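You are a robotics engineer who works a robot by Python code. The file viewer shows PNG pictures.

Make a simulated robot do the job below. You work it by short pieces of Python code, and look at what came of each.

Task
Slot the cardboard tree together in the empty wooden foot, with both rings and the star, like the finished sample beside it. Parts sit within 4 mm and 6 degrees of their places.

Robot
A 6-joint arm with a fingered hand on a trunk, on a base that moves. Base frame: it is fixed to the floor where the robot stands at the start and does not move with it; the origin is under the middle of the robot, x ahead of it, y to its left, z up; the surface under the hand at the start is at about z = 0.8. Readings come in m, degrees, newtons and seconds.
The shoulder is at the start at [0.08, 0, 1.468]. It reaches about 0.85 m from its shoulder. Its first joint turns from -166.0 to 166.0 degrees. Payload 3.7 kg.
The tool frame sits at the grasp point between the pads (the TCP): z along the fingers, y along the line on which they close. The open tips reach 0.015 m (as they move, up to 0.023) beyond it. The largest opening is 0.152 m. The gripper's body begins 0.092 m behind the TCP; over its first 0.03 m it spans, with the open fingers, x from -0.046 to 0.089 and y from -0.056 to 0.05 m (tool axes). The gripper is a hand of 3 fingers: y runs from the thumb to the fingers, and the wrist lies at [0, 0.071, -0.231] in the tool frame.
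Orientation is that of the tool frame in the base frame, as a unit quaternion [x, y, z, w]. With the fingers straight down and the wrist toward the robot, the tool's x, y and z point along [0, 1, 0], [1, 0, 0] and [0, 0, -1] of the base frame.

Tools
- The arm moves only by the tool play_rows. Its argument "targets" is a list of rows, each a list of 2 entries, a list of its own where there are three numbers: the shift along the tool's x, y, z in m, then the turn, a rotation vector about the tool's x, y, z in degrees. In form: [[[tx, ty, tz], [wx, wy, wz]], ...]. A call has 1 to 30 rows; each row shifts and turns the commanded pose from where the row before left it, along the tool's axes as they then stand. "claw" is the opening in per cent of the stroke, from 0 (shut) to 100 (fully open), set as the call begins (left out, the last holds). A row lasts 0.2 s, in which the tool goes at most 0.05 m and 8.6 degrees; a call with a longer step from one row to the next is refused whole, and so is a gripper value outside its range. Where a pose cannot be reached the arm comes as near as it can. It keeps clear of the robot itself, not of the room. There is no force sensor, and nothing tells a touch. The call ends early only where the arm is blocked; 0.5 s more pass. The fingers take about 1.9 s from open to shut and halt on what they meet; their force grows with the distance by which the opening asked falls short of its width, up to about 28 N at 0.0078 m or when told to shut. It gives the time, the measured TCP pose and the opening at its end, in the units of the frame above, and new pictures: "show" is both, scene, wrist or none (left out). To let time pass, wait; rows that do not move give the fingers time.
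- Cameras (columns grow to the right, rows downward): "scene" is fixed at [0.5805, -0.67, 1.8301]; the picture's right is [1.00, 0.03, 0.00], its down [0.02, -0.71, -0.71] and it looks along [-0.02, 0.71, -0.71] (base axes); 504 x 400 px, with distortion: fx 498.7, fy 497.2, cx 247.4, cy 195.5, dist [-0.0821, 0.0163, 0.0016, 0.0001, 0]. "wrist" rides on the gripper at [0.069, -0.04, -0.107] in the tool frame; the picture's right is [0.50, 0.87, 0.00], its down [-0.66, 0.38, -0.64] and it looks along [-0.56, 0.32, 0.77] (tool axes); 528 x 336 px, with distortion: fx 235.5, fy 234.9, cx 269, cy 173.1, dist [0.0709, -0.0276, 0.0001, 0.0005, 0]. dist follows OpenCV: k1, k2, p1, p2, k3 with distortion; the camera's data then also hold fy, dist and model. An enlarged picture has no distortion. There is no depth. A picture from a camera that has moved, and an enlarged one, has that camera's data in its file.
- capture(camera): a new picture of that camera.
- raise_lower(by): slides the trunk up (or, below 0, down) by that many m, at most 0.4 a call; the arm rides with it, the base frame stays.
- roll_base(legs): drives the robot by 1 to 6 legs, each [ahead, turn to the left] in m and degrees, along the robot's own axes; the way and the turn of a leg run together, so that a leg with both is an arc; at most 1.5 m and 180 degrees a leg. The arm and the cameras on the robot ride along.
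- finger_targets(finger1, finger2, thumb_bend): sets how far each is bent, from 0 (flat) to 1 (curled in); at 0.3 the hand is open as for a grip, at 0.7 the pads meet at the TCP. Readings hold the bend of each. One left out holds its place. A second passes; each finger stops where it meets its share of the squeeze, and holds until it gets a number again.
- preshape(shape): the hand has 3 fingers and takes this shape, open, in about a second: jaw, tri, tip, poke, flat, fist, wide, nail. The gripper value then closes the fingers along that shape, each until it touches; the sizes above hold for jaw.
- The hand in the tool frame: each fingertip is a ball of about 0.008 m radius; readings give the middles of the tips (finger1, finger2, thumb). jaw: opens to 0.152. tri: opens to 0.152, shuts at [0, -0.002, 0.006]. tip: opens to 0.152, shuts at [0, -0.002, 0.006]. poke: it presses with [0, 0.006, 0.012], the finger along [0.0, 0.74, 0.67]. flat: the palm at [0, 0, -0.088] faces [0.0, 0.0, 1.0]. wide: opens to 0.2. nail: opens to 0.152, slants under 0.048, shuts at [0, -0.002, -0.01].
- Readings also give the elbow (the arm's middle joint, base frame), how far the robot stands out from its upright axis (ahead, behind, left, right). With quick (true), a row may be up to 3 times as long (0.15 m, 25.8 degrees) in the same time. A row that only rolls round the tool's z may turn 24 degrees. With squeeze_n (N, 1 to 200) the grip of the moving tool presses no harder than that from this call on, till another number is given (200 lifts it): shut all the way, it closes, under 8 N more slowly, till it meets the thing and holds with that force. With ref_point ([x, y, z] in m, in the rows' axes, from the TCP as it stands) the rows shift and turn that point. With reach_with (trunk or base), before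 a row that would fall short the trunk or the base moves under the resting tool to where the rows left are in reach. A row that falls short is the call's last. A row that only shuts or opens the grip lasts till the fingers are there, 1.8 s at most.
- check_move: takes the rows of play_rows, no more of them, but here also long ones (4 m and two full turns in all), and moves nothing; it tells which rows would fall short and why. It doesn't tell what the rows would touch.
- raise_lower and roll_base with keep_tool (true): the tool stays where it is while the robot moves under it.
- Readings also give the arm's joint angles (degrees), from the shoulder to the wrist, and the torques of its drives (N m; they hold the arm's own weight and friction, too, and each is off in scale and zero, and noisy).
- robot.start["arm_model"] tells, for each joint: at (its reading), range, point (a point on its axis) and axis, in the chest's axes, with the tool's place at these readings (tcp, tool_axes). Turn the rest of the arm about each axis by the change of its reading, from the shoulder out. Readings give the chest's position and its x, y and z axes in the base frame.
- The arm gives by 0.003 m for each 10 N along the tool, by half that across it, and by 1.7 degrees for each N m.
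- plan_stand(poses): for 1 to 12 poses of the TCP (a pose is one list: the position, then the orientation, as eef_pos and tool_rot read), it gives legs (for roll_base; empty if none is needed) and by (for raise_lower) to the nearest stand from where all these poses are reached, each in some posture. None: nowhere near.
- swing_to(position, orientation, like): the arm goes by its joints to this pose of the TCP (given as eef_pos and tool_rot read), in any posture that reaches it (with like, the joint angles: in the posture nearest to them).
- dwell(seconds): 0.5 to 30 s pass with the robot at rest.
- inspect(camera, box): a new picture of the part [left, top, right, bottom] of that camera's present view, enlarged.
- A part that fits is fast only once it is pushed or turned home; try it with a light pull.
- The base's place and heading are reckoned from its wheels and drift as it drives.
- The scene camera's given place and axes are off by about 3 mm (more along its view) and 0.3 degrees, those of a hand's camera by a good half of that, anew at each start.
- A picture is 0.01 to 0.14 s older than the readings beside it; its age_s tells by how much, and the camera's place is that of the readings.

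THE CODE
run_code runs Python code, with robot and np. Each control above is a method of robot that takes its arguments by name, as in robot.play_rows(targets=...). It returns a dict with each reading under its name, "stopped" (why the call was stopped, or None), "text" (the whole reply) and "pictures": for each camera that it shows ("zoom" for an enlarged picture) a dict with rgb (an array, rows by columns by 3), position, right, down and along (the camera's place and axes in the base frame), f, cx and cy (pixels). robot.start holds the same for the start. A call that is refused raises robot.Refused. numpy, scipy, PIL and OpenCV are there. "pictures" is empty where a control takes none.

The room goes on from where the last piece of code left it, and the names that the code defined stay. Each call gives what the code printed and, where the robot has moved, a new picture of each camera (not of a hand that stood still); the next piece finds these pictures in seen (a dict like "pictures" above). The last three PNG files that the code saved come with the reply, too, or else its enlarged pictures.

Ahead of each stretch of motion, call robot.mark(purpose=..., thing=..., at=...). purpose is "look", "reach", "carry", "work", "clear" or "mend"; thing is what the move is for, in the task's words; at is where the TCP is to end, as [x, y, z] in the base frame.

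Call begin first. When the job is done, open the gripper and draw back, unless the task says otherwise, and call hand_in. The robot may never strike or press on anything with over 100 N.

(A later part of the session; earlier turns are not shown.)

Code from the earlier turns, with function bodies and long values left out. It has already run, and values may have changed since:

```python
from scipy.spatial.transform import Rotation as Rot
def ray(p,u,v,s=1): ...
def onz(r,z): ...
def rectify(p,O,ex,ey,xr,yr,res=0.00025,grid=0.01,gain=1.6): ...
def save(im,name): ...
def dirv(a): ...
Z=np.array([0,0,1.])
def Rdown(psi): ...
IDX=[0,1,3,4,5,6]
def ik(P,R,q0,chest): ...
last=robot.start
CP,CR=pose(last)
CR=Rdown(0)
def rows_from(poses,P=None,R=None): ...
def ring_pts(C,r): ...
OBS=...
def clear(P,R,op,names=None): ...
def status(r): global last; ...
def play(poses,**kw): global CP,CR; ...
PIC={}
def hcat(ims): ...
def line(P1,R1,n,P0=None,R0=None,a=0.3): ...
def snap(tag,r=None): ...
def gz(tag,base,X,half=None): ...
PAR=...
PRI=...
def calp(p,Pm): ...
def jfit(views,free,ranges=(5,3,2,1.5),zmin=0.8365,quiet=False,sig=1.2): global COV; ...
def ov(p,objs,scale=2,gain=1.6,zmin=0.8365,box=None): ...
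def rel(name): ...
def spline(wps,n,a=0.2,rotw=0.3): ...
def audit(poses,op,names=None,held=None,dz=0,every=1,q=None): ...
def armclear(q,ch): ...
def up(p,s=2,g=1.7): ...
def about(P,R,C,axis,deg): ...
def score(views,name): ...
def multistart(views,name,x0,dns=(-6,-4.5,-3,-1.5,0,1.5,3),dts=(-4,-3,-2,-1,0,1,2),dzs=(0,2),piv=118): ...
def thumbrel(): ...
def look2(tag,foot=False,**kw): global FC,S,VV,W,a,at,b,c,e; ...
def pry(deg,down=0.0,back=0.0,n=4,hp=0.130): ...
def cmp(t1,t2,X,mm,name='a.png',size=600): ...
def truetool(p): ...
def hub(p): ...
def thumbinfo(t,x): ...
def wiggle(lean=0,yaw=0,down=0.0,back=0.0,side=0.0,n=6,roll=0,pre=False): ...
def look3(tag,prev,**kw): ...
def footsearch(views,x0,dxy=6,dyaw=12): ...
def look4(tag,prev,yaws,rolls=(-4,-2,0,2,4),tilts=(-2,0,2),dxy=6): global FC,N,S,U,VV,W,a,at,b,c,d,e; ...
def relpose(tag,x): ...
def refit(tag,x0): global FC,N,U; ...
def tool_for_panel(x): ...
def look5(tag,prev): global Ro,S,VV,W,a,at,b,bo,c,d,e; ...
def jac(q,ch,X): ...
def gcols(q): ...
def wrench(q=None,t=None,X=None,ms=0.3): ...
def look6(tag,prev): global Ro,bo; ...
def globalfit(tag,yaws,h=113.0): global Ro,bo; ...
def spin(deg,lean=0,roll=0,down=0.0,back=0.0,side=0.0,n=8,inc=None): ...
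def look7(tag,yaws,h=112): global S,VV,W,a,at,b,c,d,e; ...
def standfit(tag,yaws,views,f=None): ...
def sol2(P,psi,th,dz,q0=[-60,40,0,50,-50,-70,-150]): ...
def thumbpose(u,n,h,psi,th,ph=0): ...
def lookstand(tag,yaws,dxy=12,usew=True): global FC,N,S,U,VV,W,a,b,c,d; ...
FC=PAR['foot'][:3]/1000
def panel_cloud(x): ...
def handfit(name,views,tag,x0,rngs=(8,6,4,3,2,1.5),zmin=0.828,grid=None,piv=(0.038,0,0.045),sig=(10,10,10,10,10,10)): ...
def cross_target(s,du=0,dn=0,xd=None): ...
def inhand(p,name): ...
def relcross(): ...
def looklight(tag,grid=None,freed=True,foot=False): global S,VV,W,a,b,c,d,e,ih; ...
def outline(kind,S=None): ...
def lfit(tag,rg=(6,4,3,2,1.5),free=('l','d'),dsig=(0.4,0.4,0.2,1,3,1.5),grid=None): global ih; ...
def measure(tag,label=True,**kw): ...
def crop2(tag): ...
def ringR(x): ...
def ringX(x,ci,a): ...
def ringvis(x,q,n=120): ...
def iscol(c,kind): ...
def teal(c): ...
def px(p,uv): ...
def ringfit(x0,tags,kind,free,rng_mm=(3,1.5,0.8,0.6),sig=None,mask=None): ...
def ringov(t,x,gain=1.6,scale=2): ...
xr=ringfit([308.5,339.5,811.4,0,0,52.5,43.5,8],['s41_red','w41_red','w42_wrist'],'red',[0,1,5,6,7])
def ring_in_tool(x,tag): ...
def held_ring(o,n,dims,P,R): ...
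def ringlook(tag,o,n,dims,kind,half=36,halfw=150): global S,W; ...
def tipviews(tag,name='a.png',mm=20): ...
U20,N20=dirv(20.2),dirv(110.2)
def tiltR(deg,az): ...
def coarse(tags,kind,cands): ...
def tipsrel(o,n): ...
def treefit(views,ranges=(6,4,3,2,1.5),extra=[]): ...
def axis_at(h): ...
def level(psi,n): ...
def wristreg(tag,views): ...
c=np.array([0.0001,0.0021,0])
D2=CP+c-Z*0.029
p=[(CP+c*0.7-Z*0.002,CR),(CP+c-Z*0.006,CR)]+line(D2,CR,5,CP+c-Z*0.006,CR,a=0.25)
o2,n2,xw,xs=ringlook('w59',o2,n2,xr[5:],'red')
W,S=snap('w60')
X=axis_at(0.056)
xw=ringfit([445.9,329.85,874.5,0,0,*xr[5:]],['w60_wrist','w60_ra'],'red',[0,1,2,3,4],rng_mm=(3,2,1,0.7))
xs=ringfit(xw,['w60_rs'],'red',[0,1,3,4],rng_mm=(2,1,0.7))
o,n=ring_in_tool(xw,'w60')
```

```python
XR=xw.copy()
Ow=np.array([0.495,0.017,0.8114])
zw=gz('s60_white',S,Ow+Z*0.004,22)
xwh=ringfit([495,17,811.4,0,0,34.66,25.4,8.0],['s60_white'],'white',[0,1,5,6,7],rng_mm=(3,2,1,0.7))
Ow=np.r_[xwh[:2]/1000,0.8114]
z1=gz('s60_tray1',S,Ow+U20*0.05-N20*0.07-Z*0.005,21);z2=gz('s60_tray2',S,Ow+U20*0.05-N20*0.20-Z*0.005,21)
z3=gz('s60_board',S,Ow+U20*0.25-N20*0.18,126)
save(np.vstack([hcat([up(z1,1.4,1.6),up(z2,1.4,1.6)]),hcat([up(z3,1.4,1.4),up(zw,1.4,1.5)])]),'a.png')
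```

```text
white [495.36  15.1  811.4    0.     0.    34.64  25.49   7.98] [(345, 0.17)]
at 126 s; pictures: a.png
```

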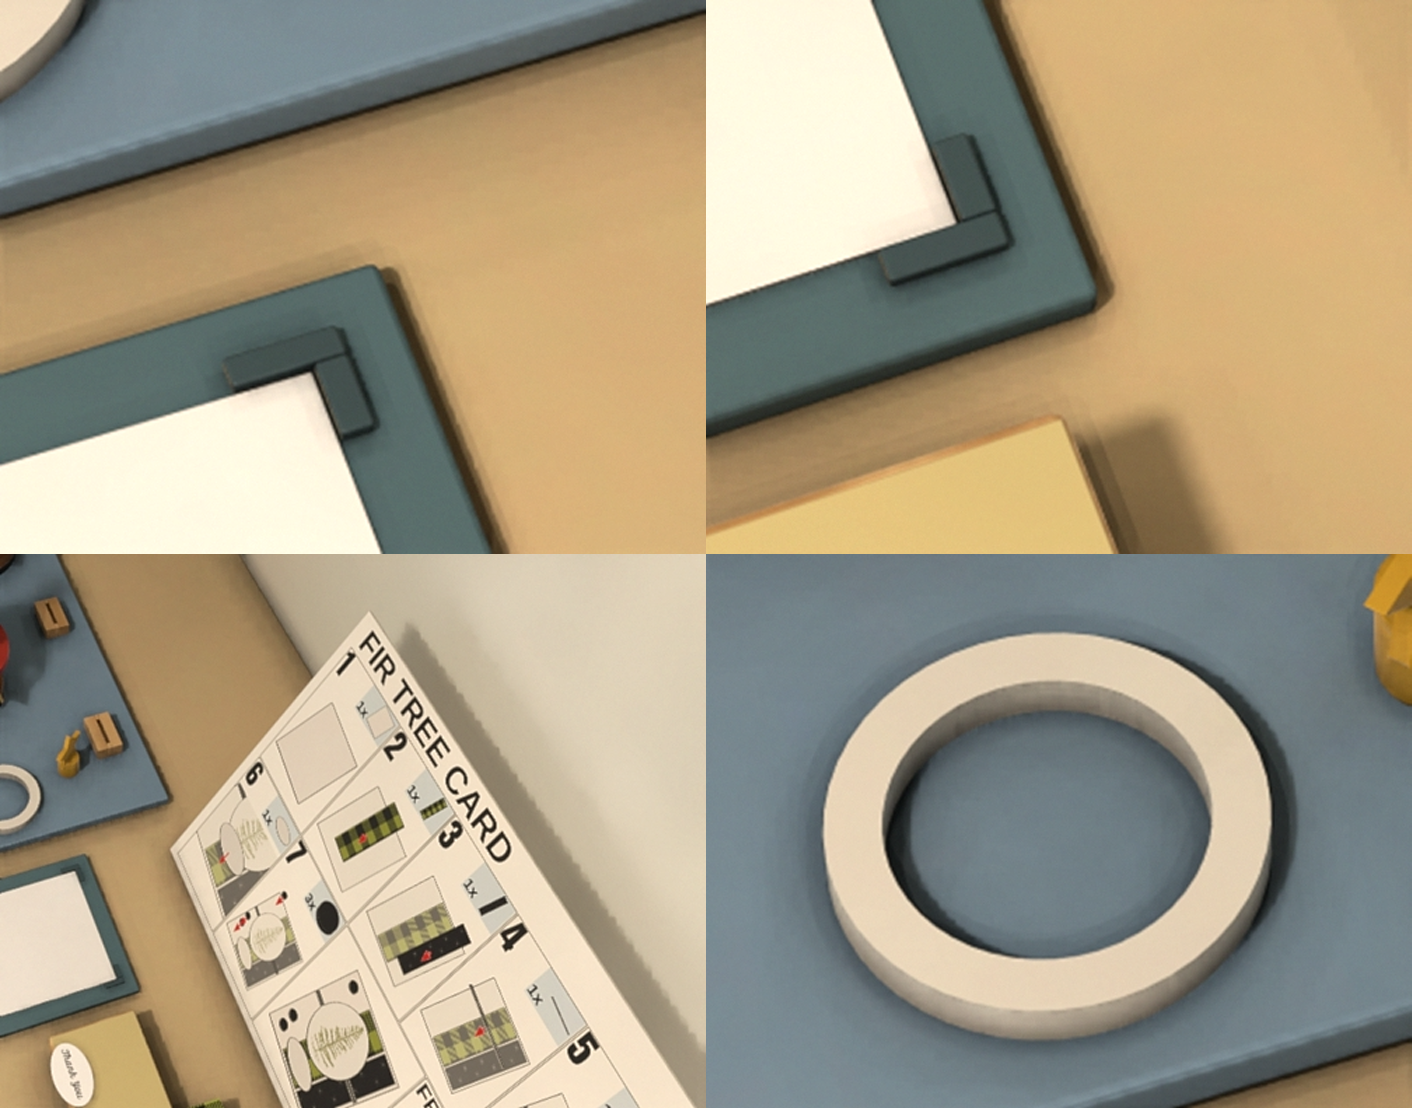

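```python
q1,q2=calp(z1,PAR),calp(z2,PAR)
O=np.r_[Ow[:2],0]
def un(q,uv,z): X=onz(ray(q,*uv,1.4),z)-O;return np.round([X@U20*1000,X@N20*1000],1)
print('mat top edge',un(q1,(400,74),0.8114),un(q1,(50,174),0.8114))
for z in (0.7995,0.8,0.8015): print('mat bottom',z,un(q1,(400,101),z),'tray bottom',un(q2,(300,338),z))
for z in (0.806,0.808): print('tray back edge',z,un(q1,(200,316),z),un(q1,(377,265),z),'tray front top',un(q2,(300,313),z))
ims=[rectify(q1,O+N20*-0.0462,U20,Z,(0.03,0.06),(0.792,0.82),res=0.00005,grid=0.002,gain=1.8)]
Xf=onz(ray(q2,300,338,1.4),0.8);nf=(Xf-O)@N20
ims.append(rectify(q2,O+N20*nf,U20,Z,(0.025,0.055),(0.792,0.82),res=0.00005,grid=0.002,gain=2.5))
save(hcat(ims),'a.png')
```

```text
mat top edge [ 67.4 -46.6] [ 14.4 -46.3]
mat bottom 0.7995 [ 68.5 -43.7] tray bottom [  42.5 -205.6]
mat bottom 0.8 [ 68.4 -44. ] tray bottom [  42.4 -205.8]
mat bottom 0.8015 [ 68.1 -44.9] tray bottom [  42.1 -206.5]
tray back edge 0.806 [ 28.5 -72.1] [ 55.  -72.4] tray front top [  42.5 -205.2]
tray back edge 0.808 [ 28.1 -73.3] [ 54.6 -73.5] tray front top [  42.1 -206.1]
at 126 s; pictures: a.png
```

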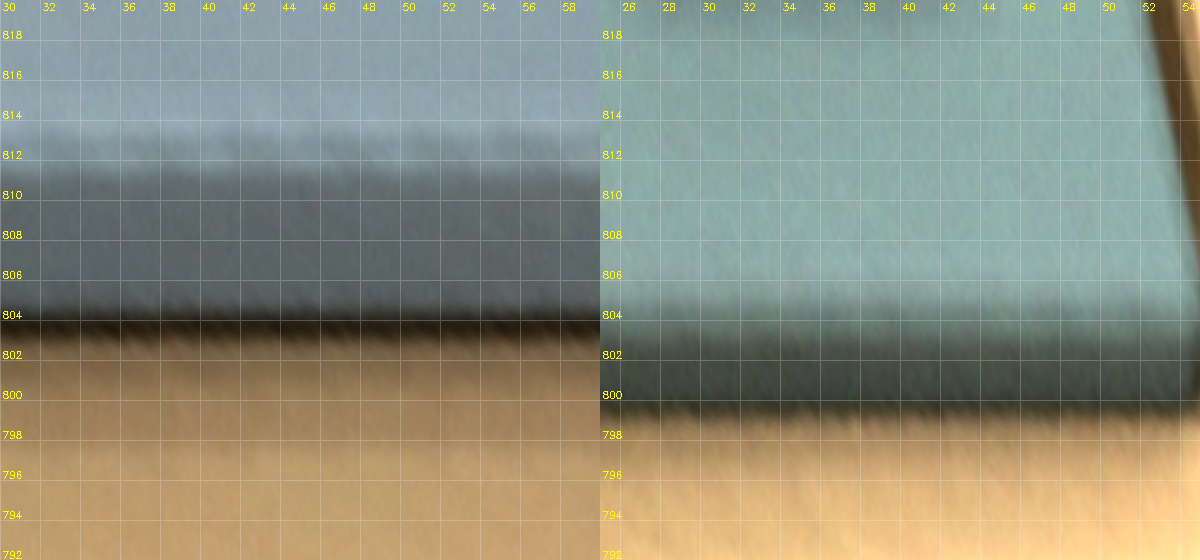

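```python
print({k:(len(v),np.round(v.min(0),3),np.round(v.max(0),3)) for k,v in OBS.items()})
OBS['red']=np.vstack([ring_pts(XR[:3]/1000+Z*z,r) for z in (0,0.004,0.0081) for r in (0.0435,0.048,0.0525)])
ch=np.array(last['chest position']);NE=-0.0457
for psi in (140,145,150,155,160,170):
    q=np.array([-5,25,0,90,0,-80,-150.]);o=[]
    for P,R in ((Ow+Z*0.04,Rdown(psi)),(Ow+Z*0.016,Rdown(psi)),(Ow+N20*(NE+0.01)+Z*0.016,Rdown(psi)),(Ow+N20*(NE-0.0)+Z*0.011,tiltR(8,290.2)@Rdown(psi))):
        q,e=ik(P,R,q,ch);o.append((np.round(q[IDX]).astype(int).tolist(),round(float(e),4)))
    print(psi,o)
    print('   ',[clear(Ow+Z*z,Rdown(psi),0.076,['sample','star']) for z in (0.016,0.04,0.08)])
```

```text
{'sample': (2129, array([0.391, 0.083, 0.821]), array([0.497, 0.189, 1.013])), 'dark': (974, array([0.393, 0.301, 0.822]), array([0.498, 0.359, 0.975])), 'star': (36, array([0.536, 0.034, 0.82 ]), array([0.572, 0.07 , 0.85 ])), 'foot': (300, array([0.401, 0.285, 0.835]), array([0.491, 0.375, 0.835])), 'red': (360, array([0.269, 0.256, 0.815]), array([0.374, 0.361, 0.82 ])), 'light': (974, array([0.417, 0.277, 0.822]), array([0.475, 0.382, 0.975]))}
140 [([-10, 13, 99, -29, -84, -135], 0.0), ([-10, 12, 95, -30, -80, -132], 0.0), ([-4, 13, 93, -27, -77, -136], 0.0), ([2, 16, 89, -17, -77, -141], 0.0)]
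    [{'sample': 17, 'star': 24, 'wall': 281, 'mat': -2}, {'sample': 22, 'star': 24, 'wall': 281, 'mat': 22}, {'sample': 33, 'star': 39, 'wall': 281, 'mat': 62}]
145 [([-9, 12, 100, -27, -82, -139], 0.0), ([-9, 11, 96, -27, -77, -137], 0.0), ([-3, 13, 94, -25, -74, -142], 0.0), ([3, 15, 90, -14, -75, -146], 0.0)]
    [{'sample': 13, 'star': 28, 'wall': 276, 'mat': -2}, {'sample': 17, 'star': 28, 'wall': 276, 'mat': 22}, {'sample': 30, 'star': 42, 'wall': 276, 'mat': 62}]
150 [([-8, 11, 101, -24, -80, -144], 0.0), ([-8, 11, 97, -24, -75, -142], 0.0), ([-3, 12, 94, -21, -72, -147], 0.0), ([3, 15, 91, -11, -73, -151], 0.0)]
    [{'sample': 10, 'star': 32, 'wall': 271, 'mat': -2}, {'sample': 13, 'star': 32, 'wall': 271, 'mat': 22}, {'sample': 28, 'star': 45, 'wall': 271, 'mat': 62}]
155 [([-7, 11, 102, -21, -78, -150], 0.0), ([-7, 10, 97, -21, -73, -148], 0.0), ([-2, 12, 95, -18, -71, -153], 0.0), ([4, 14, 91, -8, -72, -157], 0.0)]
    [{'sample': 7, 'star': 32, 'wall': 267, 'mat': -2}, {'sample': 10, 'star': 32, 'wall': 267, 'mat': 22}, {'sample': 25, 'star': 45, 'wall': 267, 'mat': 62}]
160 [([-6, 10, 102, -17, -76, -155], 0.0), ([-6, 9, 98, -18, -71, -153], 0.0), ([-1, 11, 96, -14, -69, -159], 0.0), ([5, 14, 92, -4, -70, -163], 0.0)]
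    [{'sample': 4, 'star': 28, 'wall': 263, 'mat': -2}, {'sample': 8, 'star': 28, 'wall': 263, 'mat': 22}, {'sample': 23, 'star': 42, 'wall': 263, 'mat': 62}]
170 [([-5, 10, 103, -10, -74, -166], 0.0), ([-5, 9, 99, -10, -69, -165], 0.0), ([1, 11, 96, -6, -68, -171], 0.0), ([6, 13, 92, 2, -69, -172], 0.0071)]
    [{'sample': 2, 'star': 18, 'wall': 256, 'mat': -2}, {'sample': 5, 'star': 20, 'wall': 256, 'mat': 22}, {'sample': 20, 'star': 36, 'wall': 256, 'mat': 62}]
at 126 s; pictures: none, as the robot has not moved
```

```python
for dz in (-0.08,-0.04,0,0.05,0.1):
    for psi,du,tl in ((50.2,0,7),(167,0,7),(168,0.012,7),(169,0.012,6.5)):
        q0=np.array([-5,25,0,90,0,-80,-150. if psi>100 else -70]);P=Ow+U20*du+N20*(NE+0.006)+Z*0.0105
        q,e=ik(P,tiltR(tl,290.2)@Rdown(psi),q0,ch+Z*dz);q2,e2=ik(P+Z*0.04,Rdown(psi-(3 if psi>100 else 0)),q,ch+Z*dz)
        print(dz,psi,du,np.round(q[IDX],1),round(float(e),4),np.round(q2[IDX]),round(float(e2),4))
```

```text
-0.08 50.2 0 [  -0.6   59.2   17.7  -25.9 -115.   -56.2] 0.0511 [  -4.   69.    2.  -29. -114.  -48.] 0.0633
-0.08 167 0 [   5.1   16.5  105.5   -0.1  -85.5 -170. ] 0.0 [   0.   18.  112.  -10.  -91. -168.] 0.0
-0.08 168 0.012 [   4.5   18.1  102.9    0.2  -84.4 -170.3] 0.0 [  -0.   20.  110.  -10.  -90. -168.] 0.0
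-0.08 169 0.012 [   4.4   18.   103.2    0.4  -84.1 -171.3] 0.0 [   0.   19.  110.   -9.  -90. -169.] 0.0
-0.04 50.2 0 [  -0.2   46.6   37.1  -26.5 -115.   -59.1] 0.0356 [  -4.   60.   15.  -30. -115.  -50.] 0.0558
-0.04 167 0 [   5.1   14.2   99.7   -0.1  -77.4 -170. ] 0.0 [   0.   15.  108.  -10.  -83. -167.] 0.0
-0.04 168 0.012 [   4.5   15.9   97.2    0.2  -76.4 -170.4] 0.0 [  -0.   16.  105.  -10.  -82. -167.] 0.0
-0.04 169 0.012 [   4.4   15.7   97.4    0.4  -76.1 -171.4] 0.0 [   0.   16.  105.   -9.  -82. -168.] 0.0
0 50.2 0 [  -0.4   36.7   51.4  -26.4 -115.   -58.5] 0.0107 [  -3.   45.   40.  -32. -115.  -55.] 0.0402
0 167 0 [   5.1   12.8   92.9   -0.1  -69.1 -170. ] 0.0 [   0.   12.  102.  -10.  -75. -165.] 0.0
0 168 0.012 [   4.5   14.6   90.3    0.2  -68.2 -170.4] 0.0 [  -0.   14.   99.  -10.  -74. -166.] 0.0
0 169 0.012 [   4.4   14.4   90.5    0.4  -67.9 -171.4] 0.0 [   0.   14.   99.   -9.  -74. -167.] 0.0
0.05 50.2 0 [  -0.6   37.4   40.5  -24.5 -105.8  -52.6] 0.0 [  -4.   34.   55.  -31. -115.  -54.] 0.0063
0.05 167 0 [   5.1   12.4   82.6   -0.1  -58.4 -170. ] 0.0 [   0.   11.   93.  -11.  -65. -163.] 0.0
0.05 168 0.012 [   4.5   14.3   79.8    0.2  -57.4 -170.4] 0.0 [  -0.   13.   90.  -11.  -64. -164.] 0.0
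0.05 169 0.012 [   4.4   14.1   80.     0.5  -57.1 -171.5] 0.0 [   0.   13.   90.  -10.  -64. -165.] 0.0
0.1 50.2 0 [ -0.6  45.   13.5 -23.6 -86.2 -44.1] 0.0092 [  -4.   36.   40.  -29. -104.  -47.] 0.0
0.1 167 0 [   5.1   13.8   69.6   -0.1  -46.8 -169.9] 0.0 [   0.   11.   82.  -12.  -54. -161.] 0.0
0.1 168 0.012 [   4.5   15.9   66.5    0.3  -45.7 -170.5] 0.0 [  -0.   13.   79.  -12.  -54. -161.] 0.0
0.1 169 0.012 [   4.4   15.7   66.7    0.6  -45.4 -171.7] 0.0 [   0.   13.   79.  -11.  -53. -163.] 0.0
at 126 s; pictures: none, as the robot has not moved
```

```python
print('clip',un(q1,(224,357),0.81),un(q1,(338,326),0.81),'card edge',un(q1,(100,434),0.807),un(q1,(310,372),0.807))
def minclear(poses,op,names): 
    c=[clear(P_,R_,op,names) for P_,R_ in poses];return {k:min(x[k] for x in c) for k in c[0]}
BIw=np.array([0.0015,0.0,0.0])
HW=Ow+Z*0.034-BIw;RW=Rdown(146)
M1=np.array([0.515,0.235,1.035]);RM=Rdown(172)
wp1=[(CP,CR),(CP+Z*0.06,Rdown(192)),(np.array([0.452,0.322,1.003]),Rdown(190)),(np.array([0.485,0.285,1.028]),Rdown(182)),(M1,RM)]
p1=spline(wp1,13,0.28)
wp2=[(M1,RM),(np.array([0.545,0.14,1.035]),Rdown(160)),(np.array([0.545,0.04,0.99]),Rdown(150)),(np.array([0.507,0.008,0.90]),RW),(HW+Z*0.02,RW),(HW,RW)]
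p2=spline(wp2,18,0.25)
print(minclear(spline(wp1,50,0.28),0.112,['dark','light','red','sample']),minclear(spline(wp2,60,0.25),0.112,['sample','star']),minclear(spline(wp2,60,0.25),0.076,['sample','star']))
q=audit(p1,0.112,['dark','light','sample'],every=2);q0=q.copy()
q=audit(p2,0.076,['sample','star'],every=2,q=q)
qq=q0
for P_,R_ in p2[::3]:
    qq,e=ik(P_,R_,qq,ch);print(armclear(qq,ch)[0],end=' ')
```

```text
clip [ 28.9 -81.8] [ 45.7 -82.3] card edge [  9.2 -86.1] [ 40.2 -86.3]
{'sample': 38, 'dark': 4, 'red': 0, 'light': 4, 'wall': 161, 'mat': 60} {'sample': 9, 'star': 34, 'wall': 161, 'mat': 16} {'sample': 14, 'star': 30, 'wall': 161, 'mat': 16}
0 [0.444 0.329 0.894] {'sample': 71, 'dark': 7, 'light': 7, 'wall': 188, 'mat': 64}  [ -47   25   89  -21  -80 -148] 
2 [0.444 0.329 0.925] {'sample': 80, 'dark': 21, 'light': 23, 'wall': 188, 'mat': 95}  [ -47   27   93  -21  -86 -150] 
4 [0.447 0.327 0.982] {'sample': 97, 'dark': 45, 'light': 42, 'wall': 186, 'mat': 152}  [ -46   32   98  -22  -95 -154] 
6 [0.464 0.309 1.017] {'sample': 85, 'dark': 41, 'light': 38, 'wall': 177, 'mat': 187}  [ -44   35  100  -23 -101 -155] 
8 [0.492 0.275 1.03 ] {'sample': 60, 'dark': 40, 'light': 41, 'wall': 165, 'mat': 201}  [ -39   37  100  -24 -103 -154] 
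10 [0.51  0.245 1.035] {'sample': 43, 'dark': 59, 'light': 57, 'wall': 161, 'mat': 205}  [ -35   38  100  -26 -104 -153] 
12 [0.515 0.235 1.035] {'sample': 38, 'dark': 68, 'light': 65, 'wall': 161, 'mat': 205}  [ -34   38  100  -26 -104 -152] 
max step 0.030394303659740173 3.716832992044385
0 [0.516 0.232 1.035] {'sample': 52, 'star': 218, 'wall': 161, 'mat': 205}  [ -34   38  100  -26 -104 -152] 
2 [0.526 0.211 1.035] {'sample': 45, 'star': 206, 'wall': 161, 'mat': 205}  [ -31   38  100  -26 -104 -152] 
4 [0.541 0.169 1.035] {'sample': 43, 'star': 186, 'wall': 165, 'mat': 205}  [ -26   37  101  -27 -105 -152] 
6 [0.545 0.119 1.032] {'sample': 55, 'star': 172, 'wall': 183, 'mat': 203}  [ -20   36  104  -27 -106 -153] 
8 [0.545 0.065 1.01 ] {'sample': 72, 'star': 145, 'wall': 205, 'mat': 180}  [ -14   32  105  -26 -103 -153] 
10 [0.542 0.031 0.977] {'sample': 77, 'star': 111, 'wall': 223, 'mat': 147}  [ -10   28  105  -25  -99 -151] 
12 [0.517 0.011 0.923] {'sample': 59, 'star': 59, 'wall': 256, 'mat': 93}  [  -7   19  105  -25  -92 -147] 
14 [0.495 0.014 0.875] {'sample': 24, 'star': 33, 'wall': 276, 'mat': 45}  [  -9   13  104  -26  -85 -143] 
16 [0.494 0.015 0.849] {'sample': 15, 'star': 31, 'wall': 277, 'mat': 19}  [  -9   12  100  -26  -81 -140] 
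17 [0.494 0.015 0.845] {'sample': 14, 'star': 30, 'wall': 277, 'mat': 16}  [  -9   11   99  -26  -80 -140] 
max step 0.03280272656733967 2.9835892098408174
{'sample': 172, 'dark': 260} {'sample': 163, 'dark': 270} {'sample': 158, 'dark': 296} {'sample': 161, 'dark': 323} {'sample': 149, 'dark': 324} {'sample': 108, 'dark': 295}
at 126 s; pictures: none, as the robot has not moved
```

```python
robot.mark(purpose='clear',thing='red ring',at=[float(v) for v in M1])
r=play(p1);assert r['stopped'] is None
W,S=snap('w61');gz('s61_t',S,FC+Z*0.065,38)
xs=ringfit(XR,['s61_t'],'red',[0,1,3,4],rng_mm=(2,1,0.7));assert np.linalg.norm(xs[:2]-XR[:2])<2
robot.mark(purpose='reach',thing='white ring',at=[float(v) for v in HW])
play(p2,claw=50)
W,S=snap('w62');PAR['w62']=np.zeros(6);gz('w62_a',W,Ow+Z*0.006,110);print(last['fingertips'])
xw2=ringfit(xwh,['w62_wrist','w62_a'],'white',[0,1,2],rng_mm=(4,3,2,1,0.7));o,n=ring_in_tool(xw2,'w62');tipsrel(o,n)
save(hcat([ringov('s61_t',xs,1.6,1.2),ringov('w62_wrist',xw2,1.4,1.4)]),'a.png')
```

```text
stopped None t 128.8 pos [0.5151 0.2347 1.036 ] err mm [ 0.1 -0.3  1. ] rot err [ 0.17  0.15 -0.03] w 0.1092 q [-33.7, 38.1, 0.0, 99.6, -26.1, -104.3, -152.3] chest [0.0004, 0.0001, 1.3436]
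red [446.05 330.16 873.29   0.09   0.03  52.51  43.51   8.12] [(193, 0.15)]
stopped None t 132.7 pos [0.4939 0.0167 0.8444] err mm [ 0.   1.6 -1. ] rot err [ 0.    0.   -0.21] w 0.0751 q [-8.8, 11.7, 0.0, 99.0, -26.2, -80.3, -139.7] chest [0.0004, 0.0002, 1.3436]
[[0.0391, 0.0222, 0.0059], [-0.0393, 0.0227, 0.0063], [0.0, -0.0458, 0.0054]]
white [495.71  15.94 810.73   0.     0.    34.64  25.49   7.98] [(342, 0.37), (316, 0.19)]
ring bottom centre in tool [-0.81 -0.22 33.  ] tilt deg [-0.13  0.21] | world offset [  0.58   0.68 -33.  ]
tips: r from ring axis [45.8 44.7 45.7] height over its bottom [27.1 26.9 27.4]
at 133 s; pictures: scene, wrist, a.png
```

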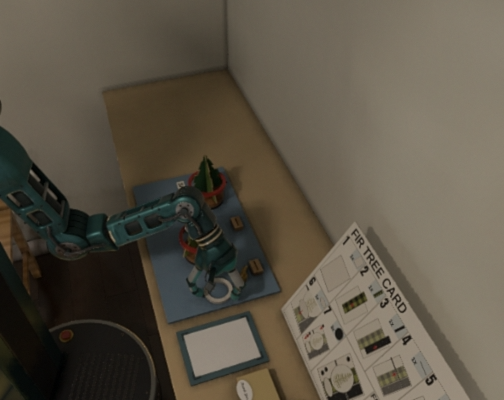

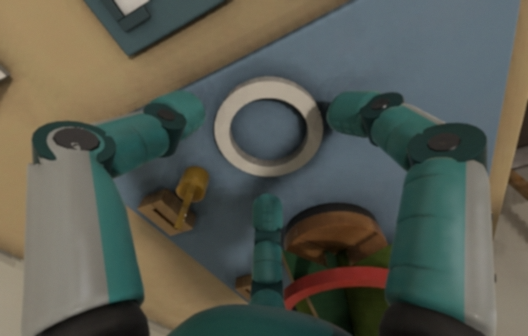

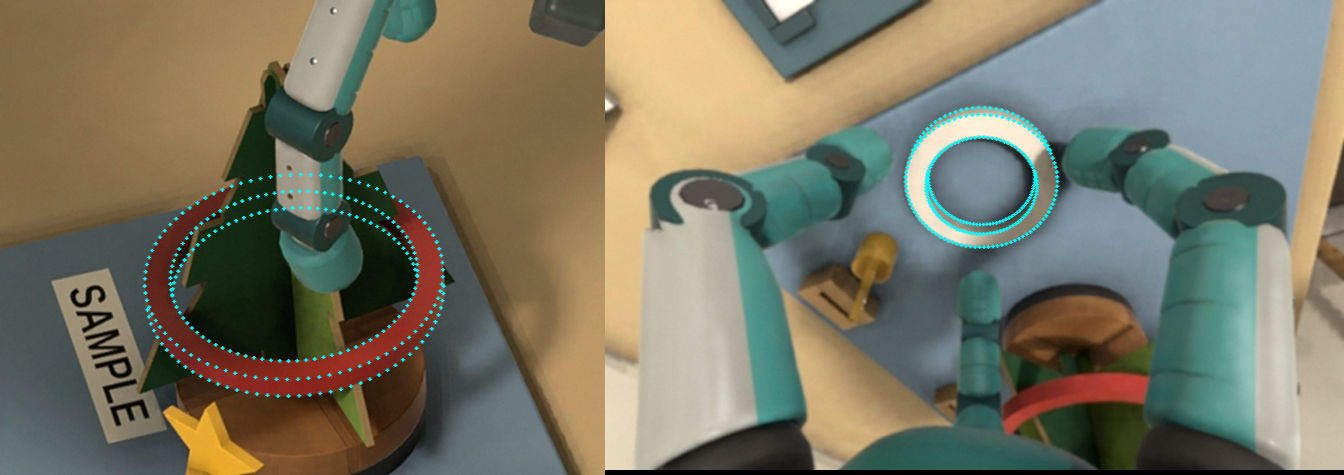

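```python
SC=np.array([0.554,0.052,0.8114])
gz('w62_star',W,SC+Z*0.02,44);g=gz('w62_gap',W,Ow+U20*0.03-N20*0.062-Z*0.004,90)
qg=calp(g,PAR);print((qg['position']-O)@U20,(qg['position']-O)@N20,qg['position'][2]);dw=xw2[:3]/1000-Ow
im=rectify(qg,O+Z*0.8107+np.r_[dw[:2],0],U20,N20,(0.0,0.075),(-0.095,-0.035),res=0.0001,grid=0.005,gain=1.3)
save(hcat([im,up(PIC['w62_star'],1.6,1.5)]),'a.png')
```

```text
-0.03263693692140566 -0.07253180780123797 0.9511985734618842
at 133 s; pictures: a.png
```

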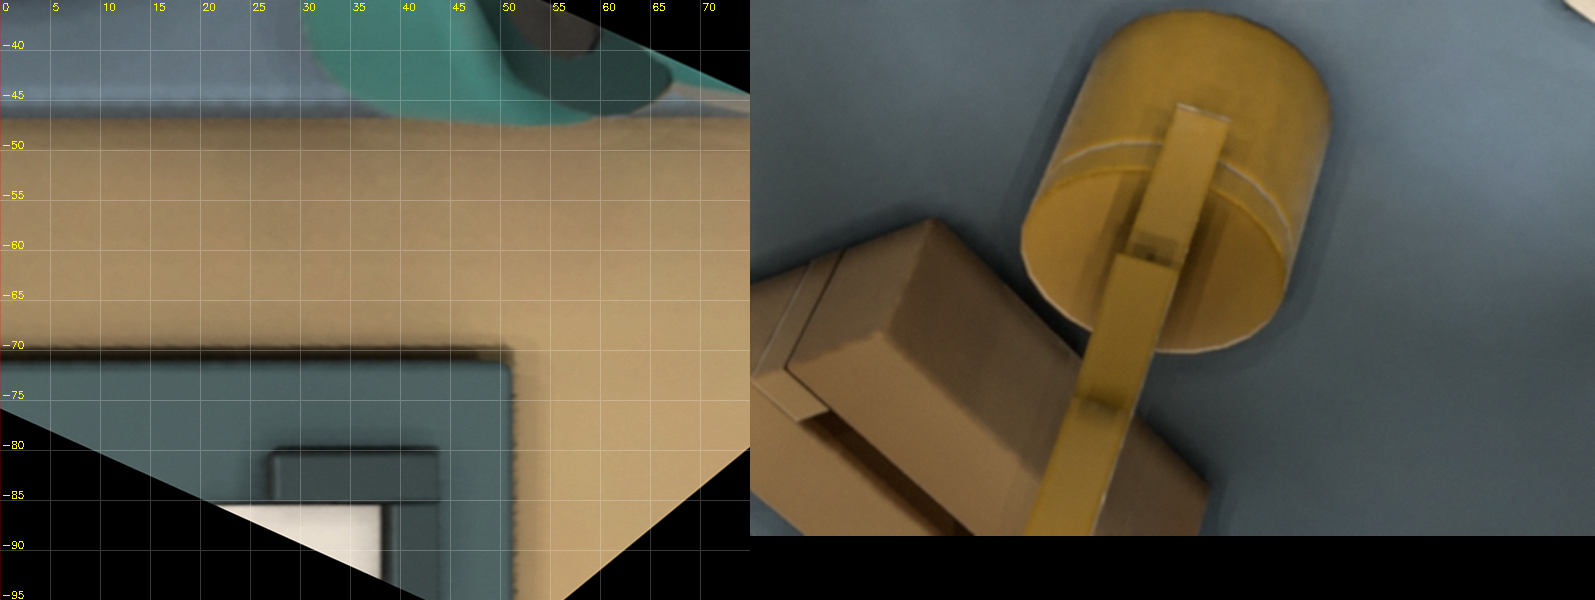

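```python
NE=-0.0451
S0=CP+np.array([0.0006,0.0005,-0.0174])
E1=S0+U20*0.011-N20*0.0526;E2=E1-U20*0.006+N20*0.0045
p=line(S0,CR,4)+spline([(S0,CR),(S0+U20*0.004-N20*0.022,Rdown(154)),(E1,Rdown(166))],10,0.3)+line(E2,Rdown(166.5),2,E1,Rdown(166))
audit(p,0.076,['sample','star'],every=3)
robot.mark(purpose='work',thing='white ring: slide it to the edge of the mat to get the fingertips beside its wall',at=[float(v) for v in E2])
play(p)
W,S=snap('w63');PAR['w63']=np.zeros(6);X=E2-Z*0.012;gz('w63_a',W,X,120);gz('s63_white',S,X+Z*0.01,28)
print(last['fingertips']);wrench();dimw=xwh[5:]
cands=[]
for u in np.arange(-6,14,1.5):
    for d in np.arange(-4,10,1.5):
        for tl in (0,5,10):
            c=Ow*1000+U20*u+N20*(NE*1000-d);t=tl*dirv(20.2);cands.append([c[0],c[1],811.4-d*np.tan(np.radians(tl)),t[0],t[1],*dimw])
x0=coarse(['w63_wrist','w63_a'],'white',cands);print(x0)
x2=ringfit(x0,['w63_wrist','w63_a'],'white',[0,1,2,3,4],rng_mm=(3,2,1,0.7))
x1=ringfit(x2,['s63_white'],'white',[0,1,3,4],rng_mm=(3,2,1,0.7))
def ringinfo(x):
    nn=ringR(x)[:,2];print('tilt %.1f az %.0f low z %.4f u %.1f d %.1f'%(np.degrees(np.arccos(nn[2])),np.degrees(np.arctan2(nn[1],nn[0]))%360,ringX(x,np.full(90,2),np.radians(np.arange(90)*4))[:,2].min(),(x[:3]/1000-Ow)@U20*1000,(NE-(x[:3]/1000-Ow)@N20)*1000))
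ringinfo(x2);ringinfo(x1);o,n=ring_in_tool(x2,'w63');tipsrel(o,n)
save(hcat([ringov('s63_white',x1,1.5,1.2),ringov('w63_a',x2,1.3,1.4)]),'a.png')
```

```text
0 [0.494 0.015 0.843] {'sample': 13, 'star': 30, 'wall': 276, 'mat': 13}  [  -9   11   99  -26  -80 -140] 
3 [0.494 0.016 0.828] {'sample': 12, 'star': 30, 'wall': 276, 'mat': -2}  [  -9   11   96  -27  -77 -138] 
6 [0.5   0.005 0.828] {'sample': 21, 'star': 26, 'wall': 270, 'mat': -2}  [  -6   11   96  -23  -74 -144] 
9 [ 0.513 -0.015  0.828] {'sample': 38, 'star': 22, 'wall': 258, 'mat': -2}  [  -2   12   95  -16  -70 -157] 
12 [ 0.522 -0.029  0.828] {'sample': 52, 'star': 24, 'wall': 249, 'mat': -2}  [   2   13   93   -9  -67 -167] 
15 [ 0.516 -0.028  0.828] {'sample': 48, 'star': 31, 'wall': 254, 'mat': -2}  [   2   12   94   -8  -67 -168] 
max step 0.007846368443172038 2.8735890112965192
stopped None t 136.3 pos [ 0.517  -0.0275  0.8289] err mm [1.2 0.3 0.9] rot err [0.18 0.14 0.01] w 0.0753 q [1.8, 12.6, 0.0, 94.1, -8.0, -67.7, -167.9] chest [0.0002, 0.0002, 1.3435]
[[0.0403, 0.0223, 0.005], [-0.0397, 0.0235, 0.006], [0.0, -0.0458, 0.0054]]
hand pushes: U 0.1 N 0.0 Z 0.5 | moments U -0.02 N 0.03 Z -0.02
[513.9243 -26.6623 811.3118   9.3849   3.453   34.6409  25.4895   7.9804]
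white [514.74 -26.84 810.4    8.36   3.36  34.64  25.49   7.98] [(317, 0.45), (306, 0.28)]
white [514.47 -28.8  810.4    8.89   3.3   34.64  25.49   7.98] [(205, 0.14)]
tilt 9.0 az 292 low z 0.8050 u 3.7 d 1.0
tilt 9.5 az 290 low z 0.8047 u 2.8 d 2.7
ring bottom centre in tool [-0.42  2.93 16.85] tilt deg [ 7.27 -4.99] | world offset [ -2.81   1.12 -16.84]
tips: r from ring axis [44.1 45.5 47.6] height over its bottom [15.2  3.9 15.6]
at 136 s; pictures: scene, wrist, a.png
```

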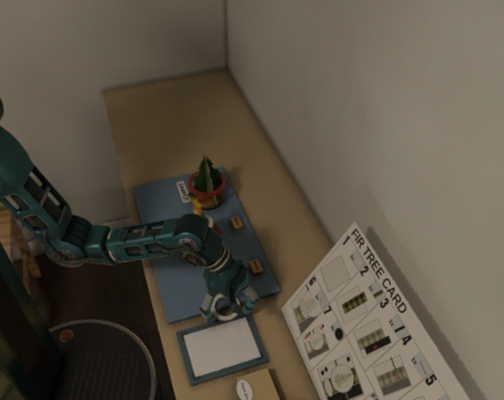

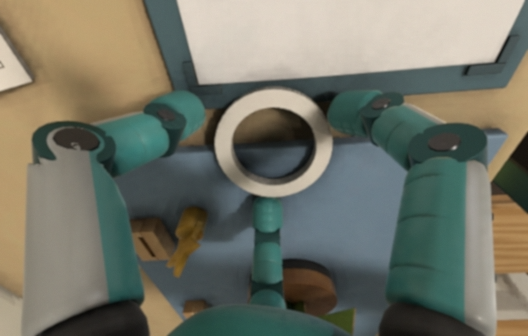

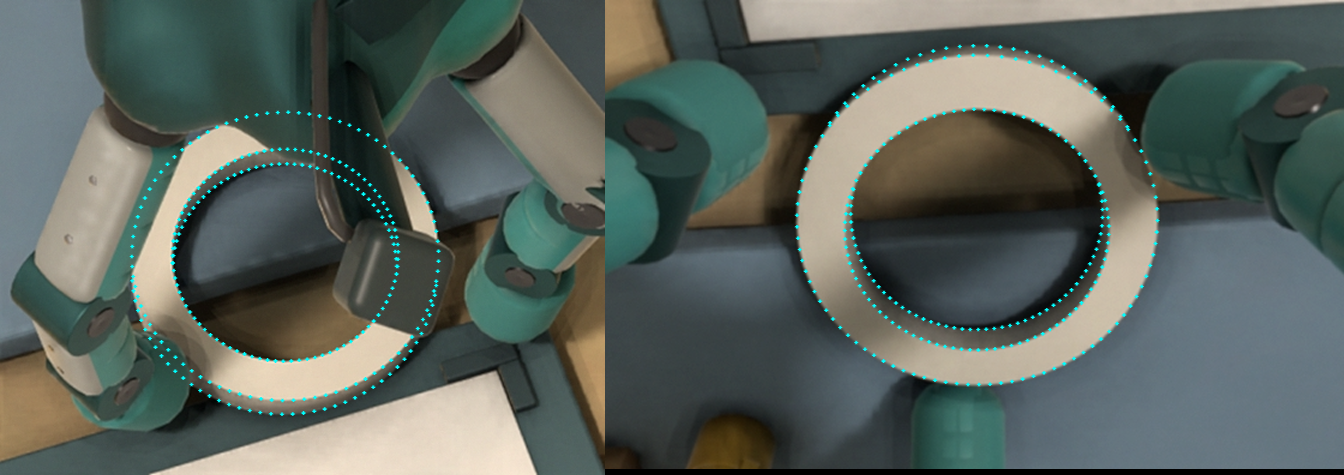

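```python
Pt,Rt_=truetool(PIC['w63_wrist'])
Cr=np.r_[x1[:2]/1000,0.8110];nr=tiltR(9.4,290.2)[:,2];up_=tiltR(9.4,290.2)@N20
Ptrue=Cr-(x2[:3]/1000-Pt);bias=Ptrue-CP;print('bias',bias*1000,'rot',Rot.from_matrix(Rt_@CR.T).as_rotvec(degrees=True))
def gapinfo(P,R,r):
    T=np.array([P+R@(dirv(a)*r+Z*0.006) for a in (30,150,270)]);h=(T-Cr)@nr
    print('r',r,'n past edge',np.round((NE-(T-Ow)@N20)*1000,1),'bottom z',np.round(T[:,2]*1000-8.4,1),'over ring plane',np.round(h*1000,1),'from ring axis',np.round(np.linalg.norm(T-Cr-np.outer(h,nr),axis=1)*1000,1))
Rgr=tiltR(8.4,290.2)@Rdown(167.5)
Gt=Cr+up_*0.0087+U20*0.0004+nr*0.0040-Rgr[:,2]*0.006
for r in (0.0492,0.045,0.041): gapinfo(Gt,Rgr,r)
G=Gt-bias+Z*0.0003;print(G,np.round(ik(G,Rgr,last['joint angles'],ch)[0][IDX],1),ik(G,Rgr,last['joint angles'],ch)[1])
mid=np.r_[CP[:2]+(G-CP)[:2]*0.9,CP[2]-0.0003];Rm=tiltR(3,290.2)@Rdown(167)
p=spline([(CP,CR),(mid,Rm),(G,Rgr)],7,0.3)
for P_,R_ in p: gapinfo(P_+bias,R_,0.0492)
print(robot.check_move(targets=rows_from(p))['text'])
```

```text
bias [ 1.5142 -2.0971 -0.157 ] rot [ 0.0945  0.1996 -0.0761]
r 0.0492 n past edge [ 17.1 -53.9  21.1] bottom z [804.7 815.1 804.1] over ring plane [4.4 3.1 4.5] from ring axis [45.5 57.9 45.5]
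r 0.045 n past edge [ 15.2 -49.7  18.8] bottom z [805.  814.5 804.4] over ring plane [4.4 3.2 4.4] from ring axis [41.3 53.7 41.3]
r 0.041 n past edge [ 13.4 -45.8  16.7] bottom z [805.2 813.9 804.7] over ring plane [4.3 3.3 4.4] from ring axis [37.4 49.7 37.4]
[ 0.5109 -0.0199  0.8228] [   5.6   13.5   92.1    1.6  -69.6 -170.6] 1.3736169508027003e-08
r 0.0492 n past edge [ 25.1 -45.8  30.5] bottom z [813.3 813.7 813.3] over ring plane [14.2  3.1 15.1] from ring axis [46.8 50.  50. ]
r 0.0492 n past edge [ 21.2 -49.9  26.3] bottom z [812.8 814.6 812.7] over ring plane [13.1  3.3 13.8] from ring axis [45.9 54.  47.4]
r 0.0492 n past edge [ 18.3 -52.9  23.1] bottom z [811.9 815.8 811.7] over ring plane [11.8  3.9 12.3] from ring axis [45.5 57.1 45.7]
r 0.0492 n past edge [ 17.8 -53.4  22.2] bottom z [810.4 816.4 810. ] over ring plane [10.1  4.4 10.5] from ring axis [45.4 57.7 45.5]
r 0.0492 n past edge [ 17.4 -53.8  21.5] bottom z [807.9 816.2 807.4] over ring plane [7.6 4.1 7.8] from ring axis [45.4 58.  45.4]
r 0.0492 n past edge [ 17.1 -53.9  21.2] bottom z [805.7 815.7 805.2] over ring plane [5.5 3.6 5.6] from ring axis [45.5 58.  45.4]
r 0.0492 n past edge [ 17.1 -53.9  21.1] bottom z [805.  815.4 804.4] over ring plane [4.7 3.4 4.8] from ring axis [45.5 58.  45.4]
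every row is in reach
fingertips at the last pose, as now bent (base frame): [[0.481, -0.053, 0.814], [0.498, 0.025, 0.824], [0.557, -0.029, 0.814]]
at 136 s; pictures: scene, wrist
```

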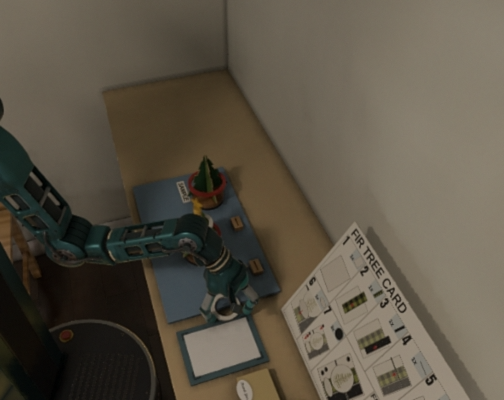

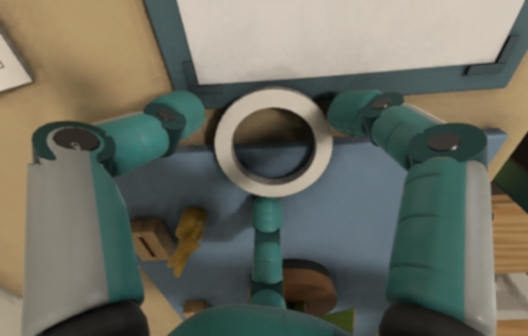

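```python
robot.mark(purpose='reach',thing='white ring',at=[float(v) for v in G])
play(p,claw=54.8)
W,S=snap('w64');PAR['w64']=np.zeros(6);X=Cr.copy();gz('w64_a',W,X+Z*0.006,125);gz('s64_white',S,X+Z*0.01,28)
x2=ringfit(x2,['w64_wrist','w64_a'],'white',[0,1,2,3,4],rng_mm=(3,2,1,0.7));x1=ringfit(np.r_[x1[:2],811,x1[3:]],['s64_white'],'white',[0,1,3,4],rng_mm=(3,2,1,0.7))
ringinfo(x2);ringinfo(x1);o,n=ring_in_tool(x2,'w64');tipsrel(o,n);wrench();print(last['fingertips'])
Pt,Rt_=truetool(PIC['w64_wrist']);Ptrue=x1[:3]/1000-(x2[:3]/1000-Pt);print('bias',(Ptrue-CP)*1000)
for r in (0.0492,0.041): gapinfo(Ptrue,Rt_,r)
save(hcat([ringov('s64_white',x1,1.5,1.2),ringov('w64_a',x2,1.3,1.4)]),'a.png')
```

```text
stopped None t 138.0 pos [ 0.5128 -0.0198  0.8245] err mm [1.9 0.1 1.7] rot err [-0.24 -0.14 -0.04] w 0.0824 q [5.5, 13.7, 0.0, 92.3, 1.4, -69.7, -170.5] chest [-0.0001, 0.0002, 1.3436]
white [515.14 -27.51 811.68   8.65   3.22  34.64  25.49   7.98] [(337, 0.35), (342, 0.26)]
white [514.47 -29.27 811.     8.87   3.47  34.64  25.49   7.98] [(183, 0.14)]
tilt 9.2 az 290 low z 0.8061 u 3.8 d 1.7
tilt 9.5 az 291 low z 0.8053 u 2.6 d 3.1
ring bottom centre in tool [ 7.34 -4.78 12.02] tilt deg [ 0.78 -0.72] | world offset [  2.47  -6.51 -13.15]
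tips: r from ring axis [47.4 58.7 46.5] height over its bottom [6.1 5.2 6.3]
hand pushes: U -0.3 N -0.0 Z -4.6 | moments U 0.08 N -0.05 Z -0.04
[[0.0433, 0.0261, 0.006], [-0.043, 0.0252, 0.0058], [-0.0004, -0.0507, 0.0062]]
bias [ 1.1025 -2.8219  1.3897]
r 0.0492 n past edge [ 17.6 -53.3  21.7] bottom z [806.5 816.8 806.1] over ring plane [6.3 4.9 6.6] from ring axis [46.2 57.6 45. ]
r 0.041 n past edge [ 13.9 -45.2  17.3] bottom z [807.  815.6 806.7] over ring plane [6.2 5.  6.5] from ring axis [38.1 49.4 36.9]
at 138 s; pictures: scene, wrist, a.png
```

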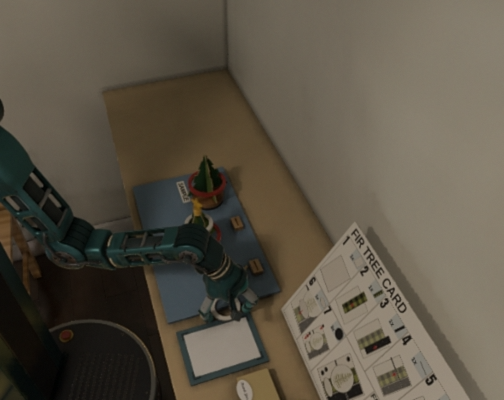

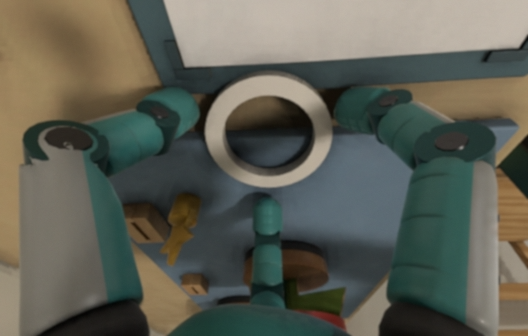

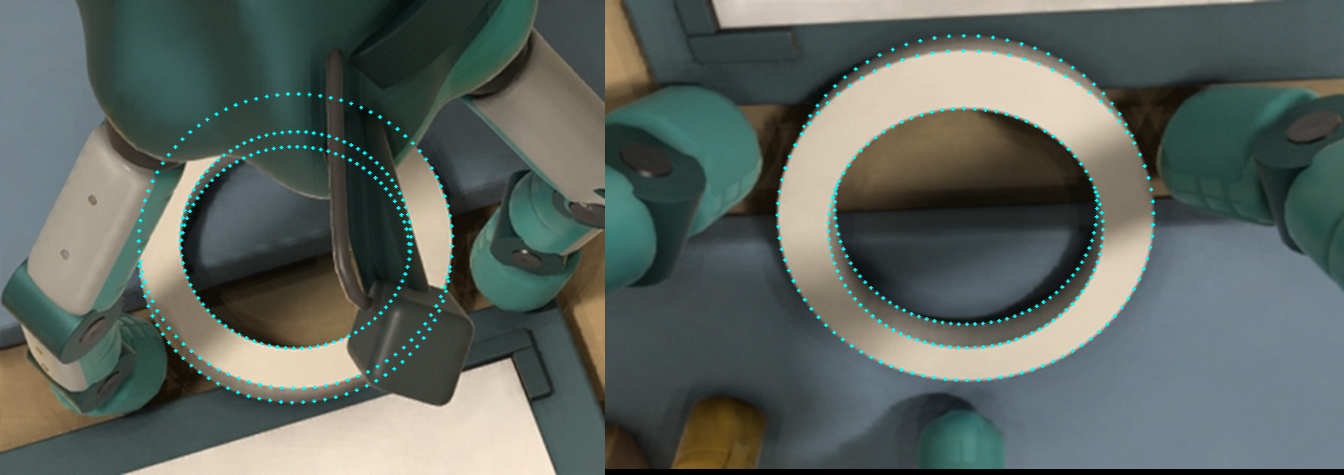

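```python
G=CP+N20*0.001
robot.mark(purpose='reach',thing='white ring',at=[float(v) for v in G])
play([(G,CR)]*7,claw=39.5,squeeze_n=5)
W,S=snap('w65');PAR['w65']=np.zeros(6);X=Cr+N20*0.006;gz('w65_a',W,X+Z*0.006,125);gz('s65_white',S,X+Z*0.01,28)
cands=[]
for u in np.arange(-3,12,1.5):
    for d in np.arange(-12,4,1.5):
        for tl in (0,4,8,12):
            c=Ow*1000+U20*u+N20*(NE*1000-d);t=tl*dirv(20.2);cands.append([c[0],c[1],811.8-d*np.tan(np.radians(tl)),t[0],t[1],*dimw])
x0=coarse(['w65_wrist','w65_a'],'white',cands)
x2=ringfit(x0,['w65_wrist','w65_a'],'white',[0,1,2,3,4],rng_mm=(3,2,1,0.7));x1=ringfit(x2-np.r_[0.6,1.7,0.5,0,0,0,0,0],['s65_white'],'white',[0,1,3,4],rng_mm=(2,1,0.7))
ringinfo(x2);ringinfo(x1);o_w,n_w=ring_in_tool(x2,'w65');tipsrel(o_w,n_w);wrench();print(last['fingertips'])
save(hcat([ringov('s65_white',x1,1.5,1.2),ringov('w65_a',x2,1.3,1.4)]),'a.png')
```

```text
stopped None t 139.9 pos [ 0.5114 -0.0186  0.8229] err mm [0.8 0.4 0.1] rot err [-0.06  0.01 -0.12] w 0.0657 q [5.3, 13.7, 0.0, 92.0, 1.4, -69.8, -170.3] chest [0.0003, 0.0001, 1.3436]
white [513.62 -18.95 812.53  -0.34   0.01  34.64  25.49   7.98] [(312, 0.42), (294, 0.26)]
white [513.53 -20.37 812.03  -0.24   0.22  34.64  25.49   7.98] [(137, 0.19)]
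tilt 0.3 az 88 low z 0.8123 u 5.4 d -6.8
tilt 0.3 az 47 low z 0.8118 u 4.8 d -5.5
ring bottom centre in tool [ 0.32 -2.79 10.47] tilt deg [-7.3  4.7] | world offset [  2.1    0.52 -10.62]
tips: r from ring axis [40.9 40.2 39. ] height over its bottom [ 1.7 10.   0.9]
hand pushes: U -0.4 N -0.2 Z -0.5 | moments U -0.02 N -0.02 Z 0.02
[[0.0343, 0.0197, 0.0062], [-0.0341, 0.02, 0.0067], [0.0006, -0.0416, 0.0063]]
at 140 s; pictures: scene, wrist, a.png
```

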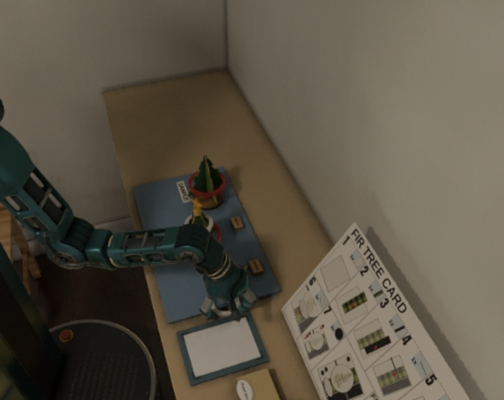

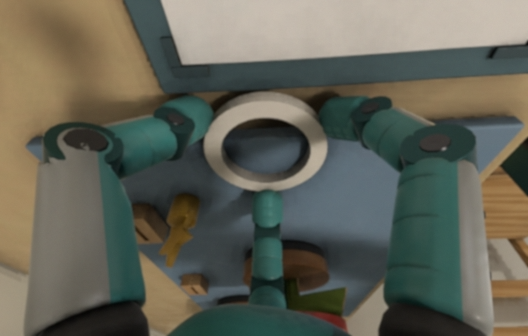

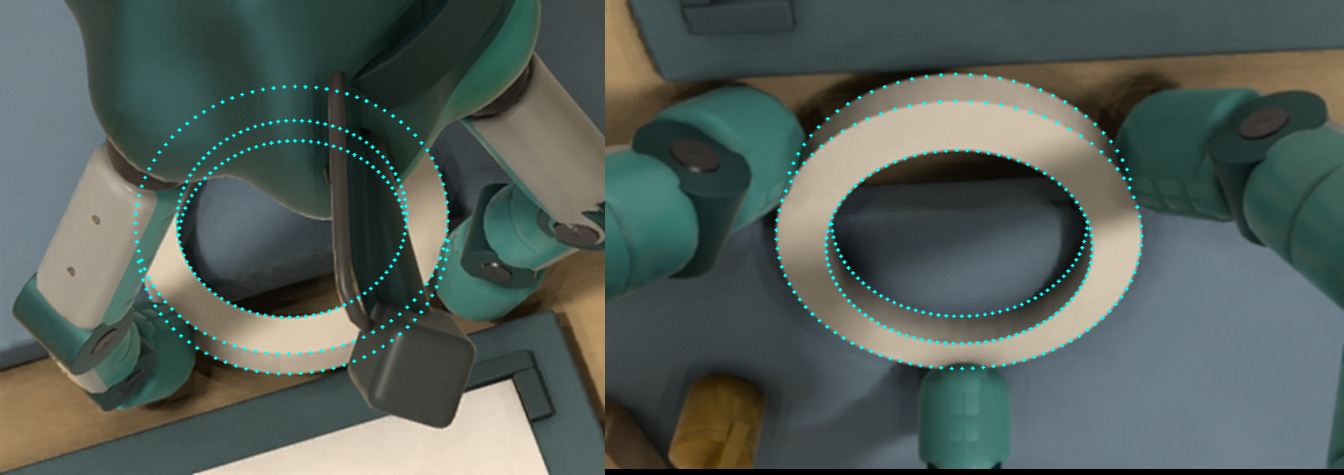

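```python
bend=lambda r:float(0.3+(84-r)/190)
print(last['bend'])
robot.mark(purpose='mend',thing='white ring: tip it again for a grip on its wall',at=[float(v) for v in CP])
r=robot.finger_targets(finger1=bend(48),finger2=bend(31.3),thumb_bend=bend(46.8));status(r)
def whitelook(tag,ds=np.arange(-8,8,1.5),tls=(0,5,9.5)):
    global W,S,x1,x2
    T=np.array(last['fingertips']);print('r',np.round(np.linalg.norm(T[:,:2],axis=1)*1000,1),last['bend'])
    W,S=snap(tag);PAR[tag]=np.zeros(6);X=Cr+N20*0.003;gz(tag+'_a',W,X+Z*0.006,125);gz(tag+'_s',S,X+Z*0.01,28)
    cands=[]
    for u in np.arange(-3,12,1.5):
        for d in ds:
            for tl in tls:
                c=Ow*1000+U20*u+N20*(NE*1000-d);t=tl*dirv(20.2);cands.append([c[0],c[1],812-d*np.tan(np.radians(tl)),t[0],t[1],*dimw])
    x0=coarse([tag+'_wrist',tag+'_a'],'white',cands)
    x2=ringfit(x0,[tag+'_wrist',tag+'_a'],'white',[0,1,2,3,4],rng_mm=(3,2,1,0.7));x1=ringfit(x2-np.r_[0.4,1.5,0.7,0,0,0,0,0],[tag+'_s'],'white',[0,1,3,4],rng_mm=(2,1,0.7))
    ringinfo(x1);o,n=ring_in_tool(x2,tag);tipsrel(o,n);wrench()
    save(hcat([ringov(tag+'_s',x1,1.5,1.2),ringov(tag+'_a',x2,1.3,1.4)]),'a.png');return o,n
o,n=whitelook('w66')
```

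```text
[0.53, 0.54, 0.52]
stopped None t 141.1 pos [ 0.5115 -0.0187  0.8226] err mm [ 0.9  0.3 -0.2] rot err [-0.04  0.17 -0.11] w 0.0685 q [5.3, 13.7, 0.0, 92.0, 1.3, -69.8, -170.3] chest [0.0006, 0.0001, 1.3435]
r [48.8 31.4 48.1] [0.49, 0.58, 0.49]
white [516.8  -27.23 812.     6.5    2.36  34.64  25.49   7.98] [(318, 0.28), (313, 0.21)]
white [516.65 -28.47 811.3    6.66   2.54  34.64  25.49   7.98] [(199, 0.13)]
tilt 7.1 az 291 low z 0.8070 u 4.9 d 3.1
ring bottom centre in tool [ 7.61 -7.51  9.37] tilt deg [-1.11  0.96] | world offset [  5.13  -7.69 -10.8 ]
tips: r from ring axis [47.  41.8 41.4] height over its bottom [3.5 4.1 3. ]
hand pushes: U 0.3 N -0.2 Z -0.0 | moments U -0.03 N 0.04 Z -0.02
at 141 s; pictures: scene, wrist, a.png
```

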